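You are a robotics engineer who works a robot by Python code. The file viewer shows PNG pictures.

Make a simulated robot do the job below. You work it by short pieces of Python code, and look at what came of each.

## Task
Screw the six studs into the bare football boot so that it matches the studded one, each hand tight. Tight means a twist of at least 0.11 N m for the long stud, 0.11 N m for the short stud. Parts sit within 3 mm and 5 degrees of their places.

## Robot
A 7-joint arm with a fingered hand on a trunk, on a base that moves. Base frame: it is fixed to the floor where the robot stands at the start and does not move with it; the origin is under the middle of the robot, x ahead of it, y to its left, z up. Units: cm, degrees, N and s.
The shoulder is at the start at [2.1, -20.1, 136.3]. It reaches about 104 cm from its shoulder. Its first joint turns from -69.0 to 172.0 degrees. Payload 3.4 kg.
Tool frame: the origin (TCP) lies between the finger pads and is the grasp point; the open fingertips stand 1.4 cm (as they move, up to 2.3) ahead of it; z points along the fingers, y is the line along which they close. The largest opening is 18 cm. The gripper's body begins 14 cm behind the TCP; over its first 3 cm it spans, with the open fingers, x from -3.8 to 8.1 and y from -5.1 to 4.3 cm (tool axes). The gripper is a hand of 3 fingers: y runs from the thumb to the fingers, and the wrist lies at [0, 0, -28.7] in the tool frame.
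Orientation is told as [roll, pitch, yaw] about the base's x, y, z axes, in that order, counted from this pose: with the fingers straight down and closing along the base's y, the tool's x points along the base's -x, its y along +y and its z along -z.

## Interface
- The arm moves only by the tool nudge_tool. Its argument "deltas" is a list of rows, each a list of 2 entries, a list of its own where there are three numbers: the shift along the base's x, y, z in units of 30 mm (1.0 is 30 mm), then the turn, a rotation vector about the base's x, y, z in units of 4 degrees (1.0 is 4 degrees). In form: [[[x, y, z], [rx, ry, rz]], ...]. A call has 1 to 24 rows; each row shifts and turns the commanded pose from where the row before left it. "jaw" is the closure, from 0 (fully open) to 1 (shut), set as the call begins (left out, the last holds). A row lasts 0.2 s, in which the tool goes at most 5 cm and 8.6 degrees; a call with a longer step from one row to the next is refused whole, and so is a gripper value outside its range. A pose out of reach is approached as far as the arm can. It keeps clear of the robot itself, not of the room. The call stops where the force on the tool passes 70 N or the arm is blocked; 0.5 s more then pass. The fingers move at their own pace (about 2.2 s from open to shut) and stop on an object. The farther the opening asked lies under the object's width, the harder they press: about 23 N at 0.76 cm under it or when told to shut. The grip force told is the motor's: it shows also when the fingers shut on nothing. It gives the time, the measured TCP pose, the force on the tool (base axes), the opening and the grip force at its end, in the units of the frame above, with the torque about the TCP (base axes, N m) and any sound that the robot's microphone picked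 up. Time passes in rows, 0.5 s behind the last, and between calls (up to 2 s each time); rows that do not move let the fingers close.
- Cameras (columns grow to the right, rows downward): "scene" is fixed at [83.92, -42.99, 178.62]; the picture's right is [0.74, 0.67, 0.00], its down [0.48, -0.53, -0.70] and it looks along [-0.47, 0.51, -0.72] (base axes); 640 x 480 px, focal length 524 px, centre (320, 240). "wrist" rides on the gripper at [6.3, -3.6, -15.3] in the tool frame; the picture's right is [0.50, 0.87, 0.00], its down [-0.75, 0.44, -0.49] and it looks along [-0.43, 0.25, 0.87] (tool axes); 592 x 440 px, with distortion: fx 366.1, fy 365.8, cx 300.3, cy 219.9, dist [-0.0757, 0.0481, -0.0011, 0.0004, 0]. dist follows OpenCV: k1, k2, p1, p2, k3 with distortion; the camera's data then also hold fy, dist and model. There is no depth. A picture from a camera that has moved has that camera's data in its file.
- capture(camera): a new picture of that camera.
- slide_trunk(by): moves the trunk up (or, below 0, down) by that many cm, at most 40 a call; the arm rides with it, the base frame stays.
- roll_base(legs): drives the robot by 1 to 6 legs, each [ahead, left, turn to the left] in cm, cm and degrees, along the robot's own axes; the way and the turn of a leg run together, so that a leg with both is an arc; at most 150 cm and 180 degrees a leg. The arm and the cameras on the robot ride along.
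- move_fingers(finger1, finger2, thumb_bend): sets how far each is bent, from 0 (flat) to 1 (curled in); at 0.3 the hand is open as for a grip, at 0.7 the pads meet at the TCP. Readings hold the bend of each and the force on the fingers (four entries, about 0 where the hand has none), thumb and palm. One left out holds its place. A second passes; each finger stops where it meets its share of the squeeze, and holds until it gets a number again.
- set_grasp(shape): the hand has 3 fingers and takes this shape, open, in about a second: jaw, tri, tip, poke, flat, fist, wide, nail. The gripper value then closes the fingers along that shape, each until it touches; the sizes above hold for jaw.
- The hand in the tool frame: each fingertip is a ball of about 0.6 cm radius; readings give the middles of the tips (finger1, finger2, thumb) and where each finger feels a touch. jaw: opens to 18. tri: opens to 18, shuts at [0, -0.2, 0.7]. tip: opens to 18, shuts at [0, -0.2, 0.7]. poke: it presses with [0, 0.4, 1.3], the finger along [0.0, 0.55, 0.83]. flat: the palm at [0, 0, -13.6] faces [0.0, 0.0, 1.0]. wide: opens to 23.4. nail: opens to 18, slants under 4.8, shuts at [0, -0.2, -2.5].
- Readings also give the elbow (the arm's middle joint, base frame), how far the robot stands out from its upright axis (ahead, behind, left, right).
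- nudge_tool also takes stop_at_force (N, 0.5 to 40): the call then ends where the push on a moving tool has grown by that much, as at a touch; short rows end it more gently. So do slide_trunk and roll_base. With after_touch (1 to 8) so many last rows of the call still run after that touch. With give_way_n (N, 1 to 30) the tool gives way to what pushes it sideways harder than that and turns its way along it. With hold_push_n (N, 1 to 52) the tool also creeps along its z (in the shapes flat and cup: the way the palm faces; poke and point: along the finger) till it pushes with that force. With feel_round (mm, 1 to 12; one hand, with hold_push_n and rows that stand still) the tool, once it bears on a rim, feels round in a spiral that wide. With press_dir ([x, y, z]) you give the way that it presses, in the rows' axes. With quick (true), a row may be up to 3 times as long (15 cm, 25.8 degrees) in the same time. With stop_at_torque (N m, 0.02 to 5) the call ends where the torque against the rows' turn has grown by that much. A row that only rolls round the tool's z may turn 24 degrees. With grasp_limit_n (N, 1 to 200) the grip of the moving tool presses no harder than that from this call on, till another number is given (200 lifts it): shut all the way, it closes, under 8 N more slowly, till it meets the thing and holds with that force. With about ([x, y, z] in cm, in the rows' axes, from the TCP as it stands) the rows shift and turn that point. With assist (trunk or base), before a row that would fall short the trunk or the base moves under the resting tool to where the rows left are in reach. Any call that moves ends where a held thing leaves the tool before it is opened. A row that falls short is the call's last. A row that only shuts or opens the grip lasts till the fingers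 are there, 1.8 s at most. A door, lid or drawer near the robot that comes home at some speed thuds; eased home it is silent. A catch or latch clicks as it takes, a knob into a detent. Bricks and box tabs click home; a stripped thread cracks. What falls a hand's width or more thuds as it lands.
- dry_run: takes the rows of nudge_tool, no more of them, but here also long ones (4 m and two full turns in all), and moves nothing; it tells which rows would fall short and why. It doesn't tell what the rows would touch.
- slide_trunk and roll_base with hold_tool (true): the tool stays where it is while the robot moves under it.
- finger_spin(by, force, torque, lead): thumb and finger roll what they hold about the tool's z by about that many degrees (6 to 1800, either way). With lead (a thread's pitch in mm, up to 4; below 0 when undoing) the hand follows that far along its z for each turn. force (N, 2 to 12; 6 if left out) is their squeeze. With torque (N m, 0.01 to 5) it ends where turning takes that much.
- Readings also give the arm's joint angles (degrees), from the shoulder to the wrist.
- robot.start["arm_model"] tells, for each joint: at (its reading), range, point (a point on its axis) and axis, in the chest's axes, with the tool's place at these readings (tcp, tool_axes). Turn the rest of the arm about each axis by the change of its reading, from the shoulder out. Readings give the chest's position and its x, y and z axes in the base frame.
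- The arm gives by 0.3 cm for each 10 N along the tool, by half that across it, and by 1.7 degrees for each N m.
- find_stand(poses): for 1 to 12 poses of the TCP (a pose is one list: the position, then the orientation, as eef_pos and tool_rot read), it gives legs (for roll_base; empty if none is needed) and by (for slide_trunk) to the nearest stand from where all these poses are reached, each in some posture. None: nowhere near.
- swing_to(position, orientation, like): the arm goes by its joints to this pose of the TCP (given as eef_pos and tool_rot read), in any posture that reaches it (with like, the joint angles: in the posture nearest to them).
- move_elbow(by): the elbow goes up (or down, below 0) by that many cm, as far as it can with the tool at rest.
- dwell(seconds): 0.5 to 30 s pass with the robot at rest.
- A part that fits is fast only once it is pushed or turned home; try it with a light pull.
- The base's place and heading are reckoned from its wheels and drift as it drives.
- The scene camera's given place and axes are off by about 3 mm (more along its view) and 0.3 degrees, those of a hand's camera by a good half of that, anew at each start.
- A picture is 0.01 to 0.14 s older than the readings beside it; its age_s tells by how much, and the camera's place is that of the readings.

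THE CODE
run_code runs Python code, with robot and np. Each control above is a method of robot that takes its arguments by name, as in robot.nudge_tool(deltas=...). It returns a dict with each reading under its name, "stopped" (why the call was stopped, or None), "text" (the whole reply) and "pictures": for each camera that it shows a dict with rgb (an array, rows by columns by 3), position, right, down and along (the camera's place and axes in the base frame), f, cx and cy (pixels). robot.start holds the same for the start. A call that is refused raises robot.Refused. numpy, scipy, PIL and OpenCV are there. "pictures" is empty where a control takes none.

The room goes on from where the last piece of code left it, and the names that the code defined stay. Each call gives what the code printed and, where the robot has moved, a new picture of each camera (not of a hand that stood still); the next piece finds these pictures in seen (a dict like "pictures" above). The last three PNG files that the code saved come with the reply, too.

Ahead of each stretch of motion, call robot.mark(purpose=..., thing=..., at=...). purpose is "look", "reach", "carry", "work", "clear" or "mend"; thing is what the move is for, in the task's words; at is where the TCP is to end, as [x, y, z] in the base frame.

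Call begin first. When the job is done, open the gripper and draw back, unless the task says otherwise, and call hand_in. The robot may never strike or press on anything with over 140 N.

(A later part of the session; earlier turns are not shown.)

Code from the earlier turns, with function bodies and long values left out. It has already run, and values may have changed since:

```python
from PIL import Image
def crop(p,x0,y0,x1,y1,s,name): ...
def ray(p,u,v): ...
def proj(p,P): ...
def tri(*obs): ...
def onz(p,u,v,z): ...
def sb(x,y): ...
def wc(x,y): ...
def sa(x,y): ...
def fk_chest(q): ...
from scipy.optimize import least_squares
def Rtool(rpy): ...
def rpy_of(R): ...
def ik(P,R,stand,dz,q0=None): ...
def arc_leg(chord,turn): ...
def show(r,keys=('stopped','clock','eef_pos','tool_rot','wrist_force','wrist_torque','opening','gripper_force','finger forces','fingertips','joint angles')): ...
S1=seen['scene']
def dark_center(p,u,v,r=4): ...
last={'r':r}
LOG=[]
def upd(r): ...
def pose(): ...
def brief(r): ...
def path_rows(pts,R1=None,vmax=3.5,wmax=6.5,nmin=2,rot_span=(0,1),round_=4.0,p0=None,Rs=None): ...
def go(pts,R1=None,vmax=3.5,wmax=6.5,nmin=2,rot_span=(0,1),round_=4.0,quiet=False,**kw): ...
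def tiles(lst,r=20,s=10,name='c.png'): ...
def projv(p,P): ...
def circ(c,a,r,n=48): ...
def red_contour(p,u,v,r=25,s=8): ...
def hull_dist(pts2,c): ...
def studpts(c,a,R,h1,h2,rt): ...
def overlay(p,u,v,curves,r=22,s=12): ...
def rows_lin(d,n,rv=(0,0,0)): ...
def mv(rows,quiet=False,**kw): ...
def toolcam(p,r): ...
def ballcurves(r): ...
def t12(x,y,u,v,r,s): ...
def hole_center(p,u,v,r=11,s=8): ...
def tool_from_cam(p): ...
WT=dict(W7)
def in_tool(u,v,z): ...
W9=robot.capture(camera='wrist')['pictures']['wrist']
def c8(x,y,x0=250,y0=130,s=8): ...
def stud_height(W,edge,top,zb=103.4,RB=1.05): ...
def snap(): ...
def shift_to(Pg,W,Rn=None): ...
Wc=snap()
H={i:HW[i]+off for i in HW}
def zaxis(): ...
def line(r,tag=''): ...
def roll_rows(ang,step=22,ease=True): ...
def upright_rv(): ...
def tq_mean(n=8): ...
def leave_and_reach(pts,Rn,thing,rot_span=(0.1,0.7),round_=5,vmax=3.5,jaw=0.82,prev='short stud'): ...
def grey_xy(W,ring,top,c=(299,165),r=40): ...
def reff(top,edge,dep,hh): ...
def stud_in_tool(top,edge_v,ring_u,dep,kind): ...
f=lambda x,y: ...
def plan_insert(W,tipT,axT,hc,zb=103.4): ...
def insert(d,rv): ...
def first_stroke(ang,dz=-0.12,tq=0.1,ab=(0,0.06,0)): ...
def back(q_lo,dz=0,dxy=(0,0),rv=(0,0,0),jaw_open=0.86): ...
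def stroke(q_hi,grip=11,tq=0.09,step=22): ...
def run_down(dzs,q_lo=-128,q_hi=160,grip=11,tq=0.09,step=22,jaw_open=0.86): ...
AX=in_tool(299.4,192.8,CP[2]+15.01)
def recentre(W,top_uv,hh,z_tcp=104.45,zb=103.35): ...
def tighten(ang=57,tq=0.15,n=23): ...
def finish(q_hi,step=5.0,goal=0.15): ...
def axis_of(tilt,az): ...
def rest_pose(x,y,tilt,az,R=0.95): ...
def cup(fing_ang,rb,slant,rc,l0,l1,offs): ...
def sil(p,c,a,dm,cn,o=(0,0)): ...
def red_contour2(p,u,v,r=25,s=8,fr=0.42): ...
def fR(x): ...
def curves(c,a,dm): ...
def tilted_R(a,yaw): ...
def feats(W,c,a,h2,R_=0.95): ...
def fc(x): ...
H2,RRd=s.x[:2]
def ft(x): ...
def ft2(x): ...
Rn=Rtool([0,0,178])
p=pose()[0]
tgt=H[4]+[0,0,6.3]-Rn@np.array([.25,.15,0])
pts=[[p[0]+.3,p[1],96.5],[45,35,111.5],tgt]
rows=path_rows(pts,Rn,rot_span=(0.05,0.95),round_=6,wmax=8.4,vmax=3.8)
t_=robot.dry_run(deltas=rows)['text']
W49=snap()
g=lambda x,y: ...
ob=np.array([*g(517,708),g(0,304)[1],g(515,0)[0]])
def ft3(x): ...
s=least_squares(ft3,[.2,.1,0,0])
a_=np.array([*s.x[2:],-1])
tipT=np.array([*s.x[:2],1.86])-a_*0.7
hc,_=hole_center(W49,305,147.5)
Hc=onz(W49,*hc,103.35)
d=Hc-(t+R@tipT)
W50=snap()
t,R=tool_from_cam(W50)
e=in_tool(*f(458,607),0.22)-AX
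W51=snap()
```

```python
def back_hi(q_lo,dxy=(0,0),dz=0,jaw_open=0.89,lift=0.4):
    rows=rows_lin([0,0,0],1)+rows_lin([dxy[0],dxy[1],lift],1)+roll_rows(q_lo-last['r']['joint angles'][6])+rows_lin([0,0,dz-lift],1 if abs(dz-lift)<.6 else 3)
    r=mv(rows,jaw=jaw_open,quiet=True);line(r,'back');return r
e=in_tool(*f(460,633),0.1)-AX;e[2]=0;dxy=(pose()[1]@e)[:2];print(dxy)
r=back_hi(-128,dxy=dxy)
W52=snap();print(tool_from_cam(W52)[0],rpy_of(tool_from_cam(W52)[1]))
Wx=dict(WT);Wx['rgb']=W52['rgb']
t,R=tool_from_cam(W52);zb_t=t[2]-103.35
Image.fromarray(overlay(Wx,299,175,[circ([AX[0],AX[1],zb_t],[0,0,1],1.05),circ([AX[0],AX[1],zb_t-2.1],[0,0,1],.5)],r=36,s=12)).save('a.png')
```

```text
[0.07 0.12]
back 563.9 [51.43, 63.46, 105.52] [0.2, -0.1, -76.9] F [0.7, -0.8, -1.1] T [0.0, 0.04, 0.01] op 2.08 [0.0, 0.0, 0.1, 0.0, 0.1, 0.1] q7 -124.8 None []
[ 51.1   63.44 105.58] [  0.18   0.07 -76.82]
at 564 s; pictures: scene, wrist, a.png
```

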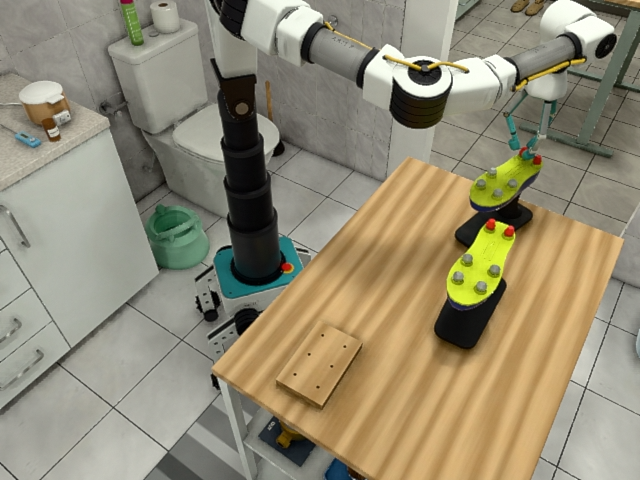

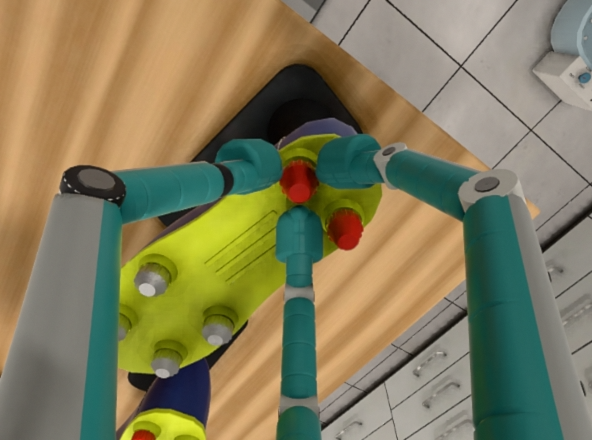

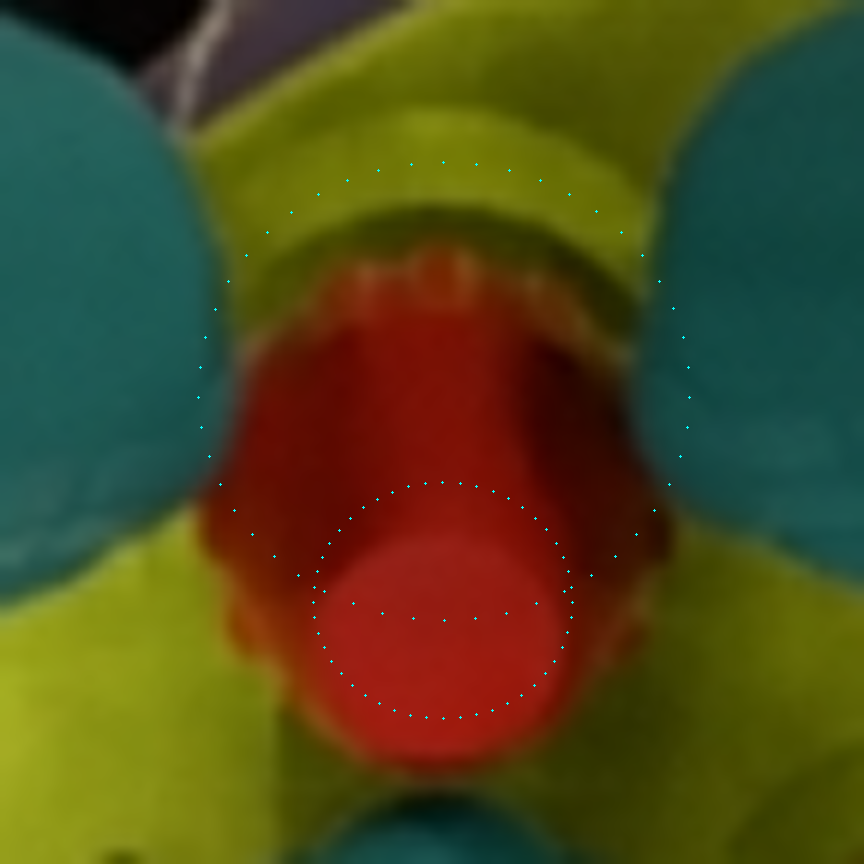

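```python
e=in_tool(*f(440,655),zb_t-2.1)-AX;e[2]=0;dxy=(R@e)*0.85;print(dxy)
r=mv(rows_lin([dxy[0],dxy[1],0],1),quiet=True)
tot=178
for i in range(4):
    if i: r=back_hi(-128,dz=-0.04)
    if r['stopped']: break
    q=last['r']['joint angles'][6];r=stroke(158,grip=7,tq=0.08);tot+=r['joint angles'][6]-q
    if r['stopped'] or np.linalg.norm(r['wrist_force'][:2])>5 or abs(r['wrist_force'][2])>6: break
print(tot)
W53=snap();print(tool_from_cam(W53)[0],rpy_of(tool_from_cam(W53)[1]))
tiles([(W51,299,175),(W53,299,175)],r=36,s=12,name='a.png')
```

```text
[ 0.12 -0.15  0.  ]
stroke 280 568.6 [51.52, 63.39, 105.6] [0.2, -0.3, 0.1] F [-2.1, 2.7, 0.0] T [0.05, 0.02, -0.01] op 1.29 [6.4, 5.6, 0.0, 0.0, 4.7, 0.0] q7 154.9 None []
back 573.4 [51.54, 63.34, 105.58] [0.1, 0.0, -76.9] F [-0.9, 0.0, 0.0] T [0.02, -0.01, 0.0] op 1.93 [0.0, 0.1, 0.0, 0.0, 0.0, 0.0] q7 -125.1 None []
stroke 280 577.5 [51.51, 63.42, 105.6] [0.1, -0.3, -0.3] F [0.7, 3.1, -0.2] T [0.01, 0.01, 0.01] op 1.02 [7.3, 6.3, 0.0, 0.0, 5.6, 0.0] q7 155.3 None []
back 582.5 [51.55, 63.49, 105.63] [0.3, -0.3, -76.6] F [0.5, -0.2, 0.1] T [0.01, 0.0, -0.02] op 2.06 [0.0, 0.0, 0.0, 0.0, 0.1, 0.0] q7 -125.2 None []
stroke 280 587.0 [51.51, 63.53, 105.67] [0.0, -0.3, -0.1] F [-0.4, 4.0, -0.5] T [0.06, -0.01, 0.06] op 1.09 [6.2, 6.6, 0.0, 0.1, 4.3, 0.1] q7 155.3 None []
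back 591.7 [51.58, 63.29, 105.58] [0.5, 0.0, -76.7] F [-0.1, 0.4, -0.1] T [0.03, 0.03, -0.01] op 1.86 [0.1, 0.0, 0.0, 0.0, 0.1, 0.0] q7 -124.9 None []
stroke 280 596.0 [51.76, 63.47, 105.51] [0.0, -0.3, 0.2] F [2.6, 1.3, 0.2] T [0.04, -0.01, 0.0] op 1.05 [5.9, 6.0, 0.0, 0.1, 5.9, 0.1] q7 155.0 None []
1298.6
[ 51.76  63.33 105.53] [ 0.04 -0.28  0.29]
at 596 s; pictures: scene, wrist, a.png
```

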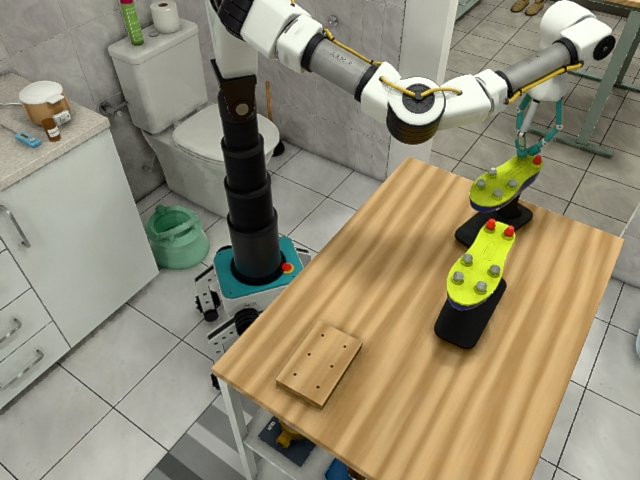

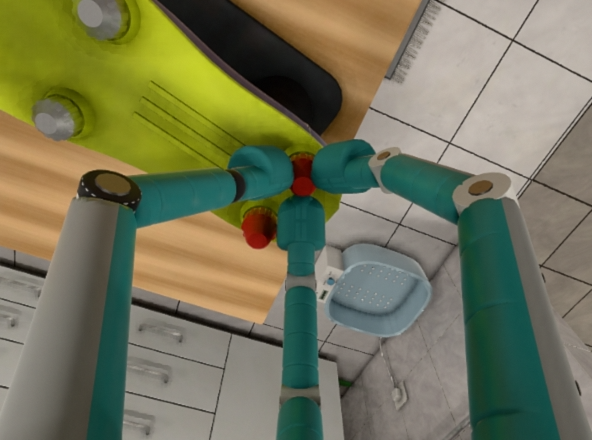

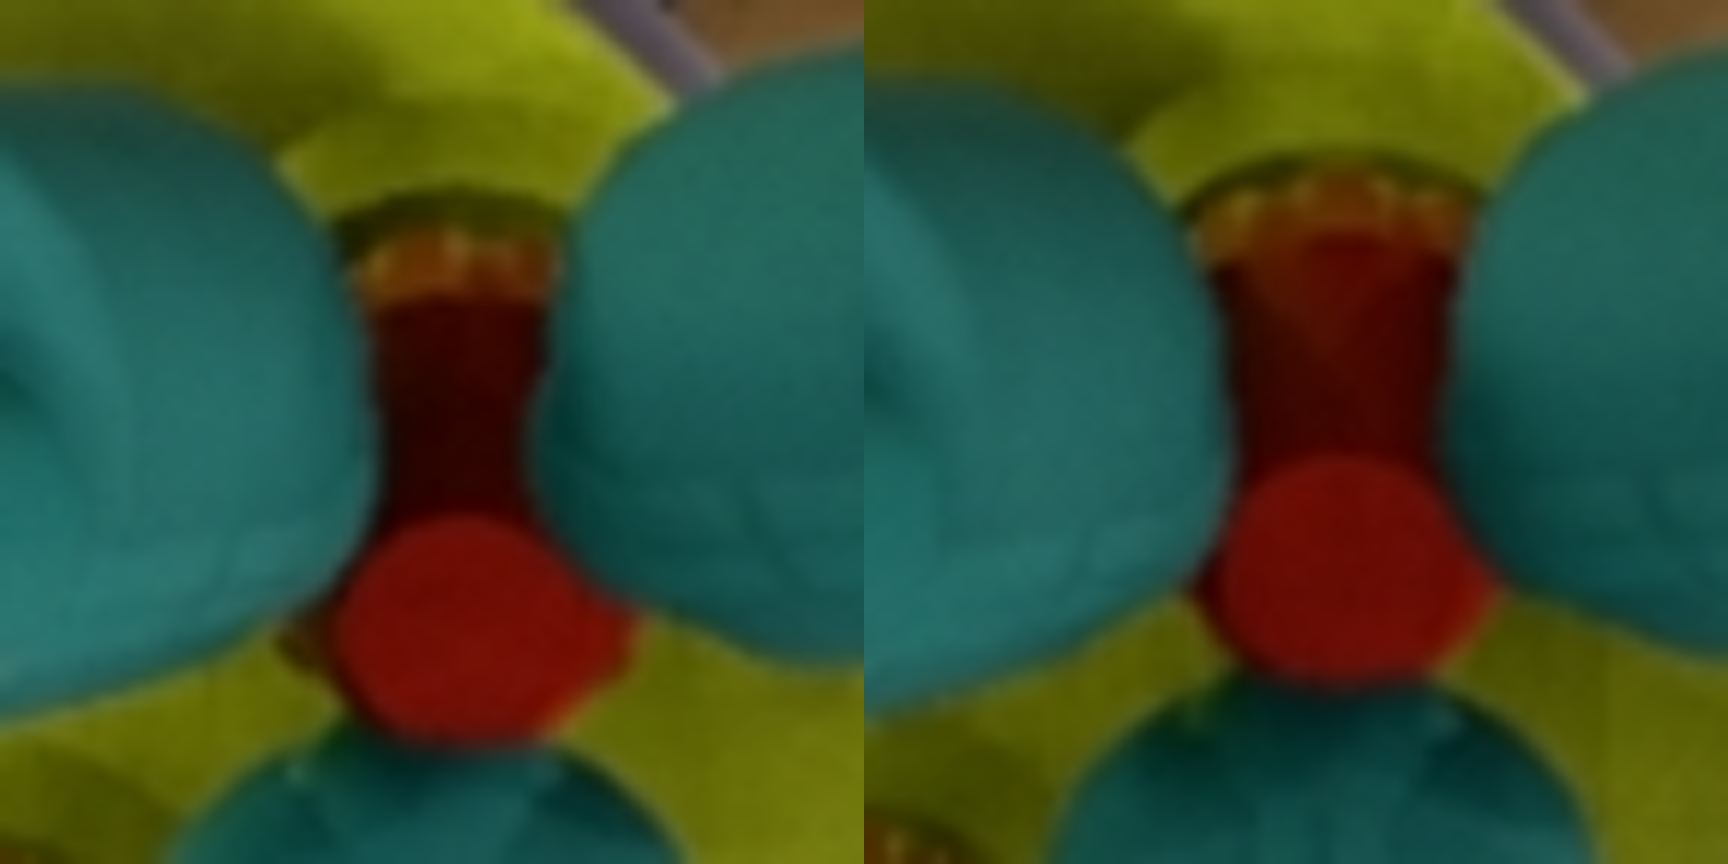

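```python
r=back_hi(-58,dxy=(0.02,0.04))
r=stroke(102,grip=7,tq=0.065,step=9)
W54=snap();print(tool_from_cam(W54)[0],rpy_of(tool_from_cam(W54)[1]))
tiles([(W53,299,175),(W54,299,175)],r=36,s=12,name='a.png')
```

```text
back 599.9 [51.51, 63.46, 105.48] [0.4, -0.1, -146.4] F [-0.1, -0.5, 0.2] T [-0.01, 0.0, 0.01] op 2.1 [0.0, 0.0, 0.0, 0.0, 0.0, 0.0] q7 -56.0 None []
stroke 157 605.1 [51.48, 63.42, 105.51] [0.2, 0.0, 55.3] F [-2.2, 0.6, 0.5] T [0.01, 0.03, 0.01] op 1.11 [5.7, 6.4, 0.1, 0.1, 4.1, 0.1] q7 100.7 None []
[ 51.4   63.44 105.52] [ 0.25  0.12 55.31]
at 605 s; pictures: scene, wrist, a.png
```

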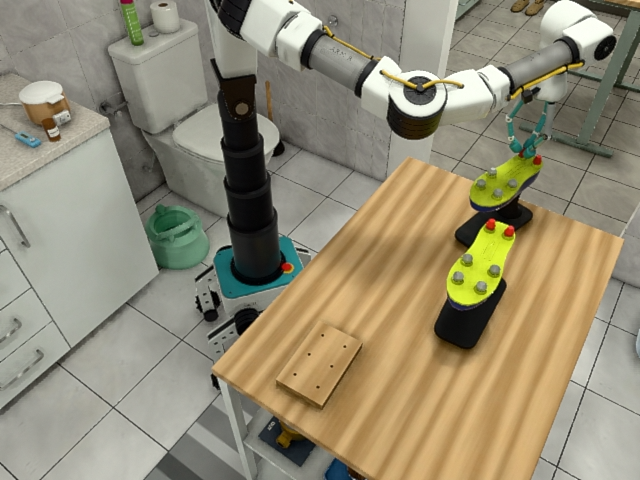

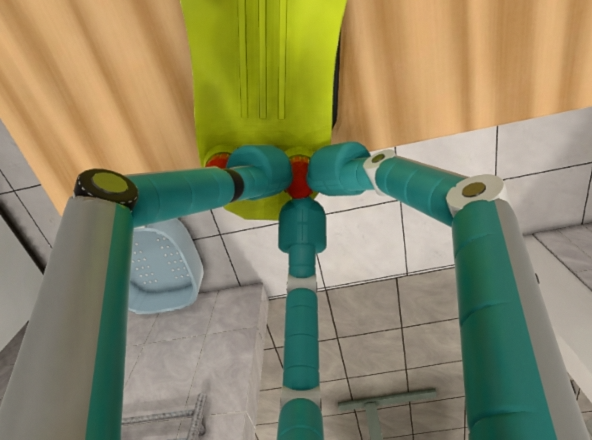

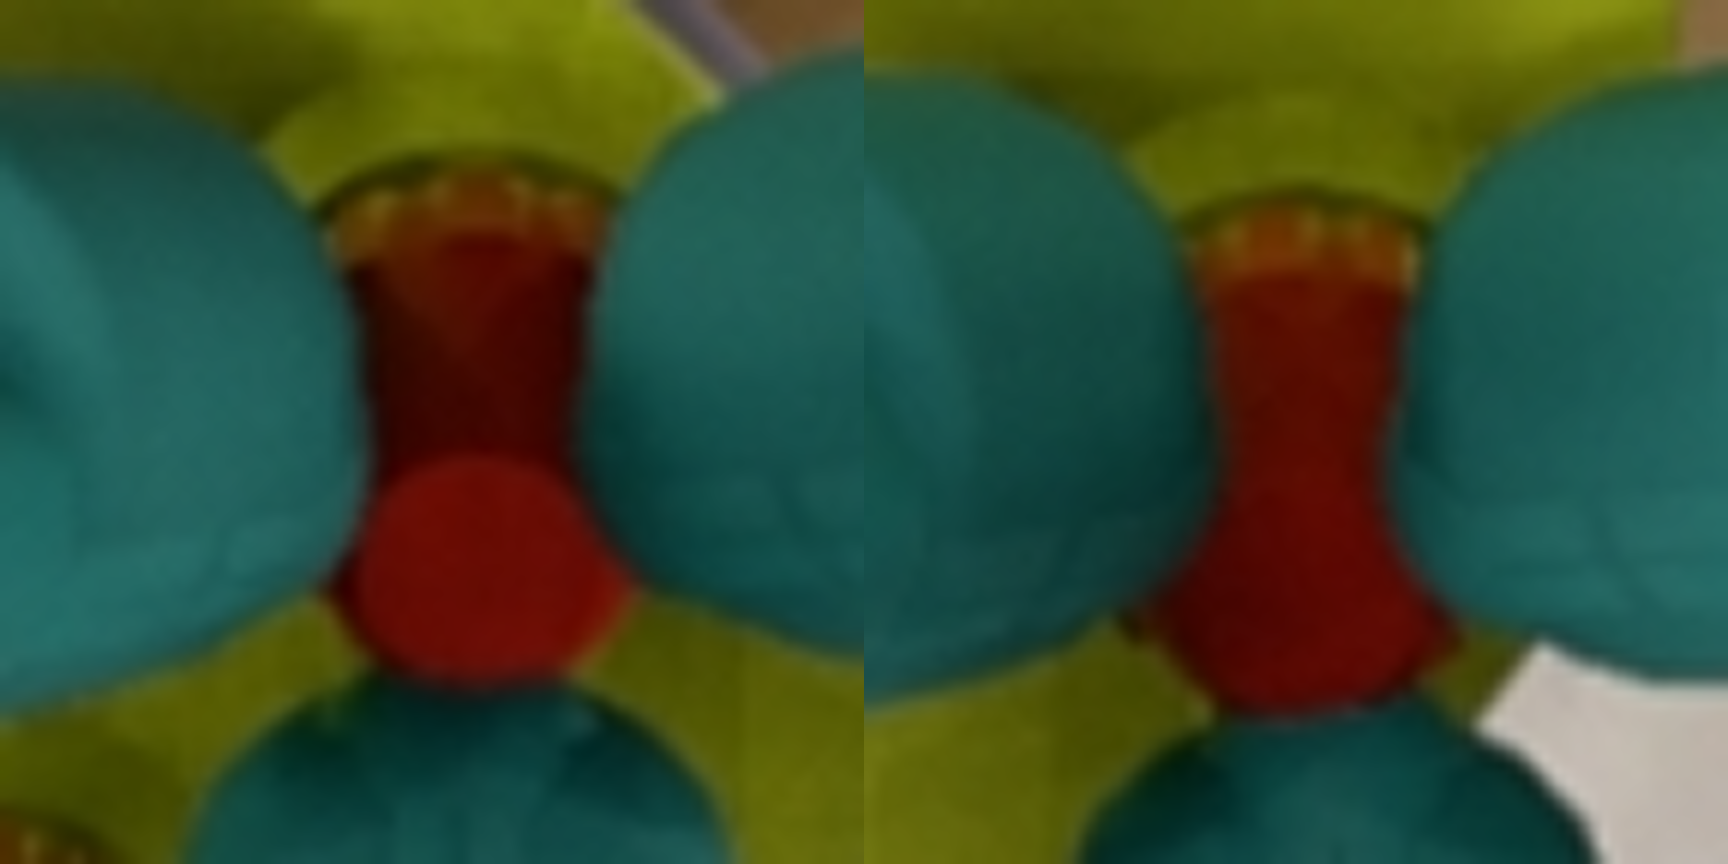

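```python
robot.mark(purpose='work',thing='long stud',at=[51.45,63.43,104.48])
r=mv(rows_lin([0,0,0],1)+rows_lin([-0.03,0.02,-1.03],4,rv=[0,0,-2]),jaw=0.865,stop_at_force=4)
W55=snap();print(tool_from_cam(W55)[0],rpy_of(tool_from_cam(W55)[1]))
Wx=dict(WT);Wx['rgb']=W55['rgb']
t,R=tool_from_cam(W55);zb_t=t[2]-103.35
Image.fromarray(overlay(Wx,280,185,[circ([AX[0],AX[1],zb_t],[0,0,1],1.05),circ([AX[0],AX[1],zb_t-1.81],[0,0,1],.49)],r=80,s=6)).save('a.png')
```

```text
stopped: None
clock: 607.3 | eef_pos: [51.58, 63.37, 104.48] | tool_rot: [-0.1, -0.1, 53.4] | wrist_force: [-0.7, -0.1, 0.1] | wrist_torque: [-0.01, -0.02, 0.0] | opening: 2.37 | gripper_force: 0.0 | finger forces: [0.0, 0.0, 0.1, 0.0, 0.0, 0.0] | fingertips: [[1.54, 0.88, 0.69], [-1.57, 0.9, 0.79], [0.06, -1.84, 0.69]] | joint angles: [60.9, 54.0, -44.1, 67.9, -113.4, 102.3, 102.6]
   > joints allow a turn about the tool's z of: [70.0, -270.0]
[ 51.6   63.38 104.5 ] [-0.11  0.09 53.42]
at 607 s; pictures: scene, wrist, a.png
```

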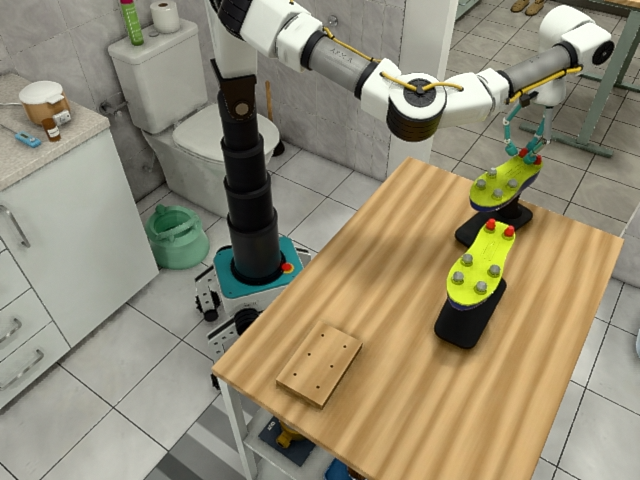

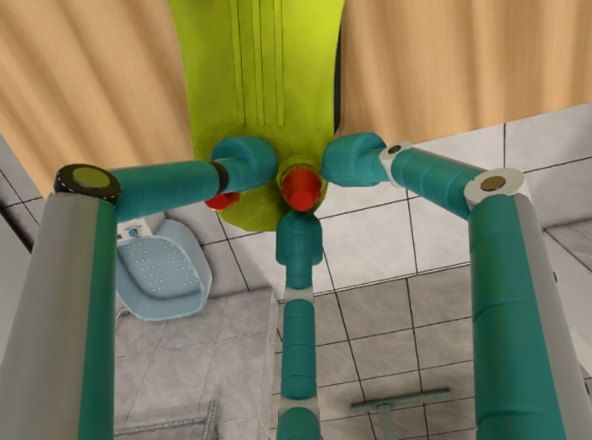

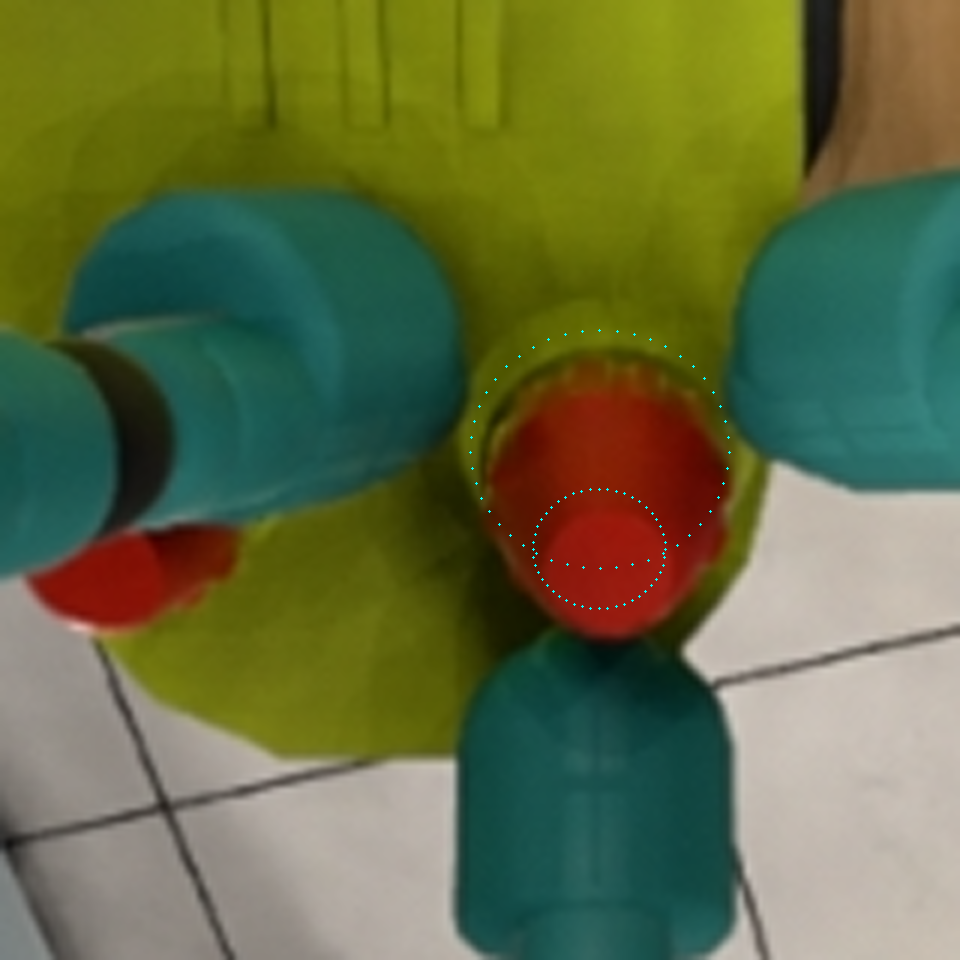

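```python
ok=False
for i in range(4):
    if i: r=back(102,jaw_open=0.87)
    ok=finish(158,step=3.5,goal=0.17)
    if ok or last['r']['joint angles'][6]<150: break
print(ok)
W56=snap();print(tool_from_cam(W56)[0])
tiles([(Wc,299,185),(W56,299,185)],r=32,s=12,name='a.png')
```

```text
slow 23 610.6 [51.58, 63.38, 104.43] [-0.2, -0.2, 30.8] F [1.2, 0.5, 0.1] T [0.05, 0.01, 0.13] op 1.46 [13.3, 14.0, 0.0, 0.0, 12.5, 0.0] q7 125.3 stopped in row 9: the torque grew by the amount asked; the commanded pose is now the measured one []
hold 611.1 [51.58, 63.38, 104.43] [-0.2, -0.3, 30.8] F [1.4, 1.7, 0.1] T [0.04, -0.03, 0.12] op 1.47 [13.3, 13.5, 0.1, 0.0, 12.6, 0.0] q7 125.2 None []
slow 8 612.8 [51.61, 63.32, 104.44] [-0.1, 0.0, 23.0] F [1.2, -1.3, -0.2] T [-0.01, 0.0, 0.14] op 1.5 [14.6, 11.8, 0.1, 0.0, 10.7, 0.0] q7 133.0 stopped in row 6: the torque grew by the amount asked; the commanded pose is now the measured one []
hold 613.3 [51.62, 63.3, 104.43] [-0.2, -0.1, 23.0] F [2.7, -0.3, -0.9] T [0.02, 0.0, 0.13] op 1.5 [15.0, 12.7, 0.0, 0.1, 10.5, 0.0] q7 132.9 None []
slow 23 616.7 [51.45, 63.13, 104.37] [-0.4, 0.0, -0.4] F [-0.6, -2.3, 0.3] T [0.01, -0.05, 0.17] op 1.43 [16.8, 14.4, 0.0, 0.0, 8.9, 0.0] q7 155.8 stopped in row 13: the torque grew by the amount asked; the commanded pose is now the measured one []
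hold 617.2 [51.45, 63.14, 104.37] [-0.4, -0.1, -0.4] F [-0.1, -1.6, 0.0] T [0.01, -0.01, 0.18] op 1.4 [16.5, 14.3, 0.0, 0.0, 9.5, 0.1] q7 155.8 None []
True
[ 51.57  63.09 104.43]
at 617 s; pictures: scene, wrist, a.png
```

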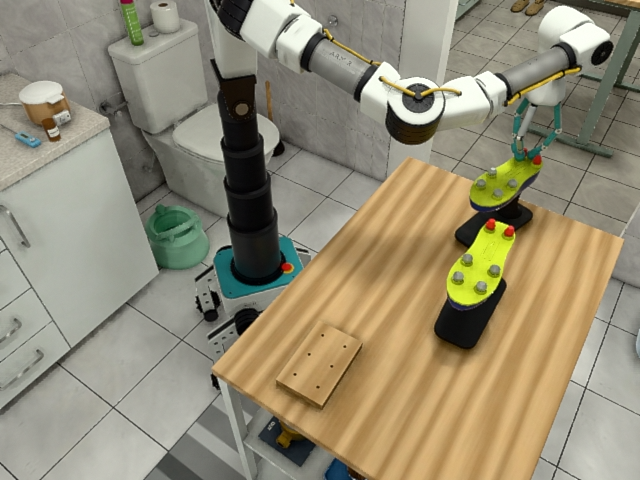

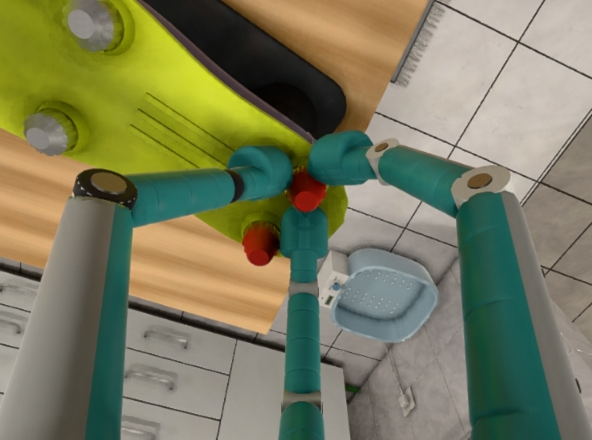

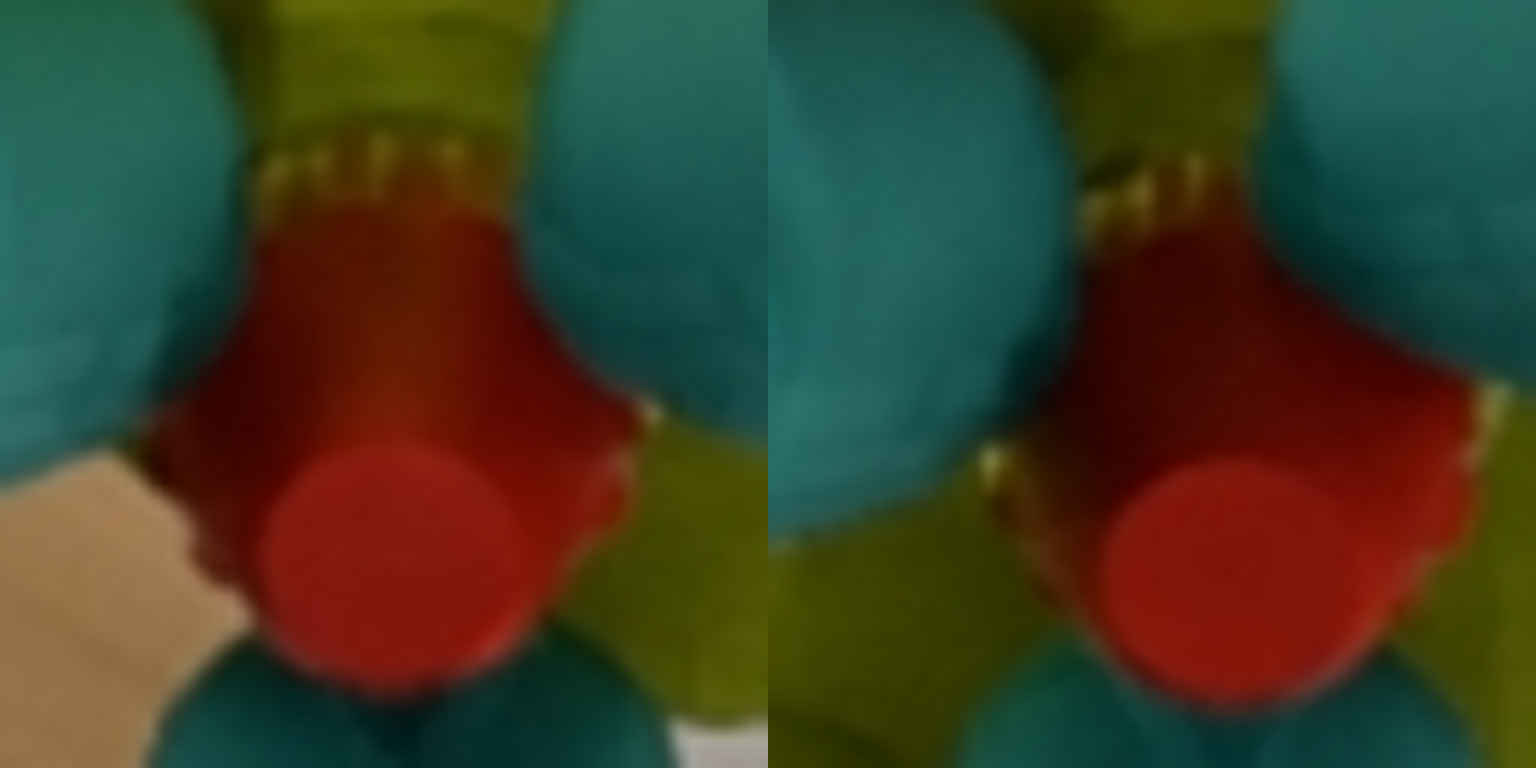

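```python
print([l for l in last['r']['text'].split('\n') if l.startswith(('touch','fingertips'))])
print([l for r_ in LOG for l in r_['text'].split('\n') if any(w in l.lower() for w in('sound','crack','thud','click','heard'))])
p=pose()[0]
robot.mark(purpose='clear',thing='long stud',at=[46,52,122])
r=mv(rows_lin([0,0,0],1)+rows_lin([0,0.25,0.3],1)+rows_lin([0,0,3.5],3),jaw=0.85,quiet=True);line(r)
W57=snap()
r=go([[51.3,63,113],[46,52,122]],Rtool([0,0,10]),jaw=0.0)
```

```text
['fingertips: [[1.25, 0.39, 0.72], [-1.1, 0.87, 0.7], [-0.05, -0.96, 0.59]]', 'touch: [[0.9, 0.47, 0.68], [-0.73, 0.72, 0.68], [-0.04, -0.63, 0.56]]']
[]
 619.5 [51.56, 63.42, 108.14] [-0.4, 0.0, -0.6] F [-0.4, 0.6, -0.1] T [0.0, -0.02, 0.04] op 2.66 [0.0, 0.1, 0.0, 0.1, 0.0, 0.1] q7 156.1 None []
stopped: None
clock: 621.8 | eef_pos: [46.01, 52.05, 122.14] | tool_rot: [-0.1, -0.3, 10.0] | wrist_force: [0.3, 0.2, 0.0] | wrist_torque: [0.02, 0.0, 0.01] | opening: 18.02 | gripper_force: 0.1 | finger forces: [0.0, 0.0, 0.0, 0.0, 0.0, 0.0] | fingertips: [[8.25, 4.78, 0.83], [-8.3, 4.81, 0.77], [-0.05, -9.71, 0.82]] | joint angles: [82.7, 73.2, -58.9, 89.9, -92.2, 113.6, 157.3]
   > joints allow a turn about the tool's z of: [10.0, -330.0]
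at 622 s; pictures: scene, wrist
```

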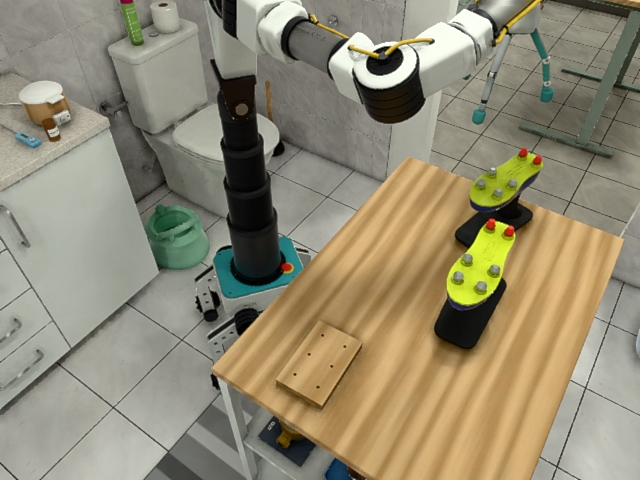

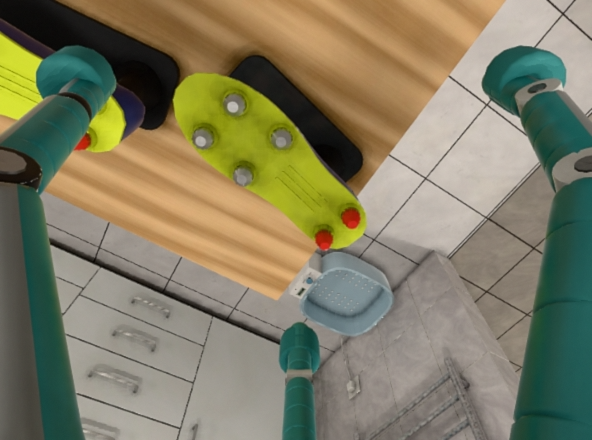

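```python
Sf=seen['scene'];Wf=seen['wrist']
crop(Sf,435,140,555,320,6,'a.png')
crop(Wf,165,60,385,260,5,'b.png')
df=np.abs(Sf['rgb'].astype(int)-S1['rgb'].astype(int)).max(2)
Image.fromarray(np.clip(df*3,0,255).astype(np.uint8)).save('c.png')
```

```text
at 622 s; pictures: a.png, b.png, c.png
```

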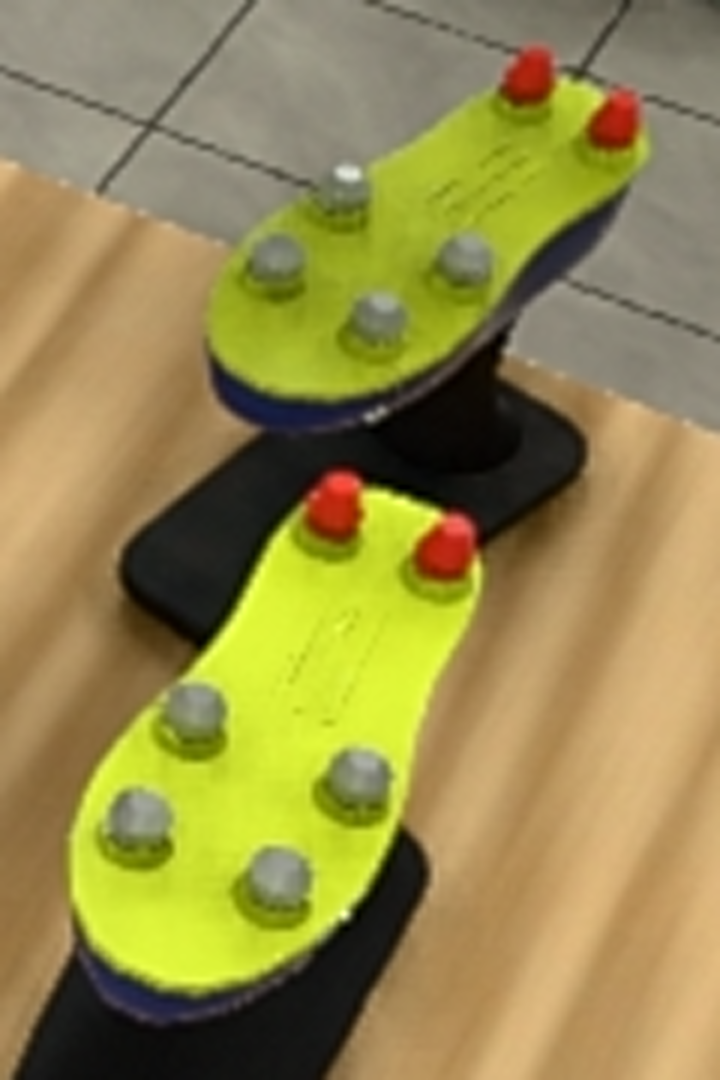

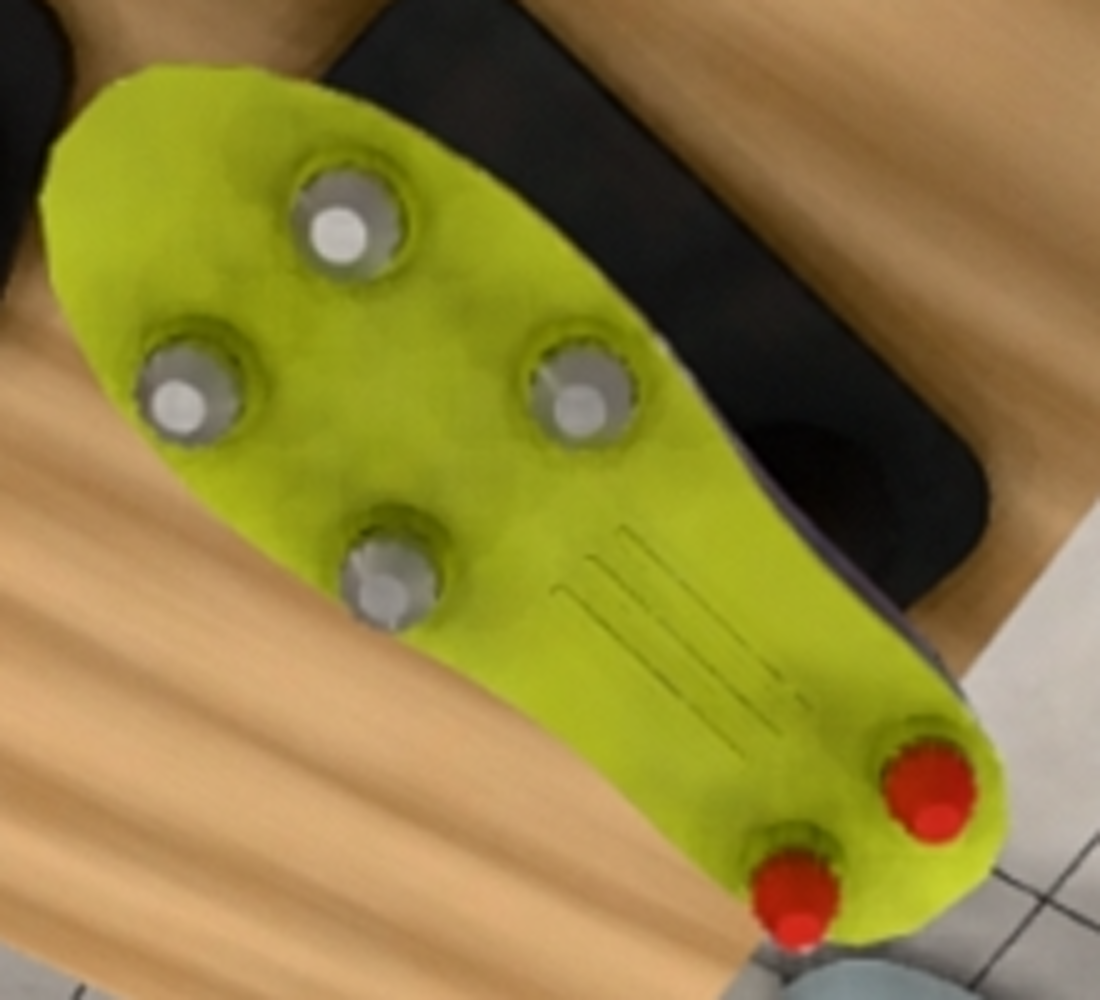

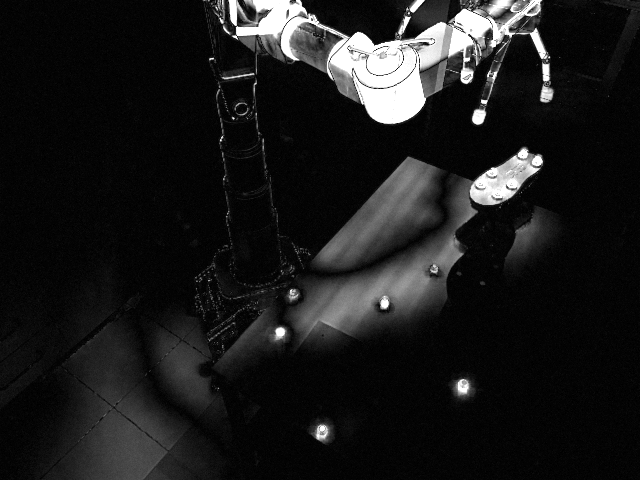

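Request:
hand_in()

```text
Handed in.
```

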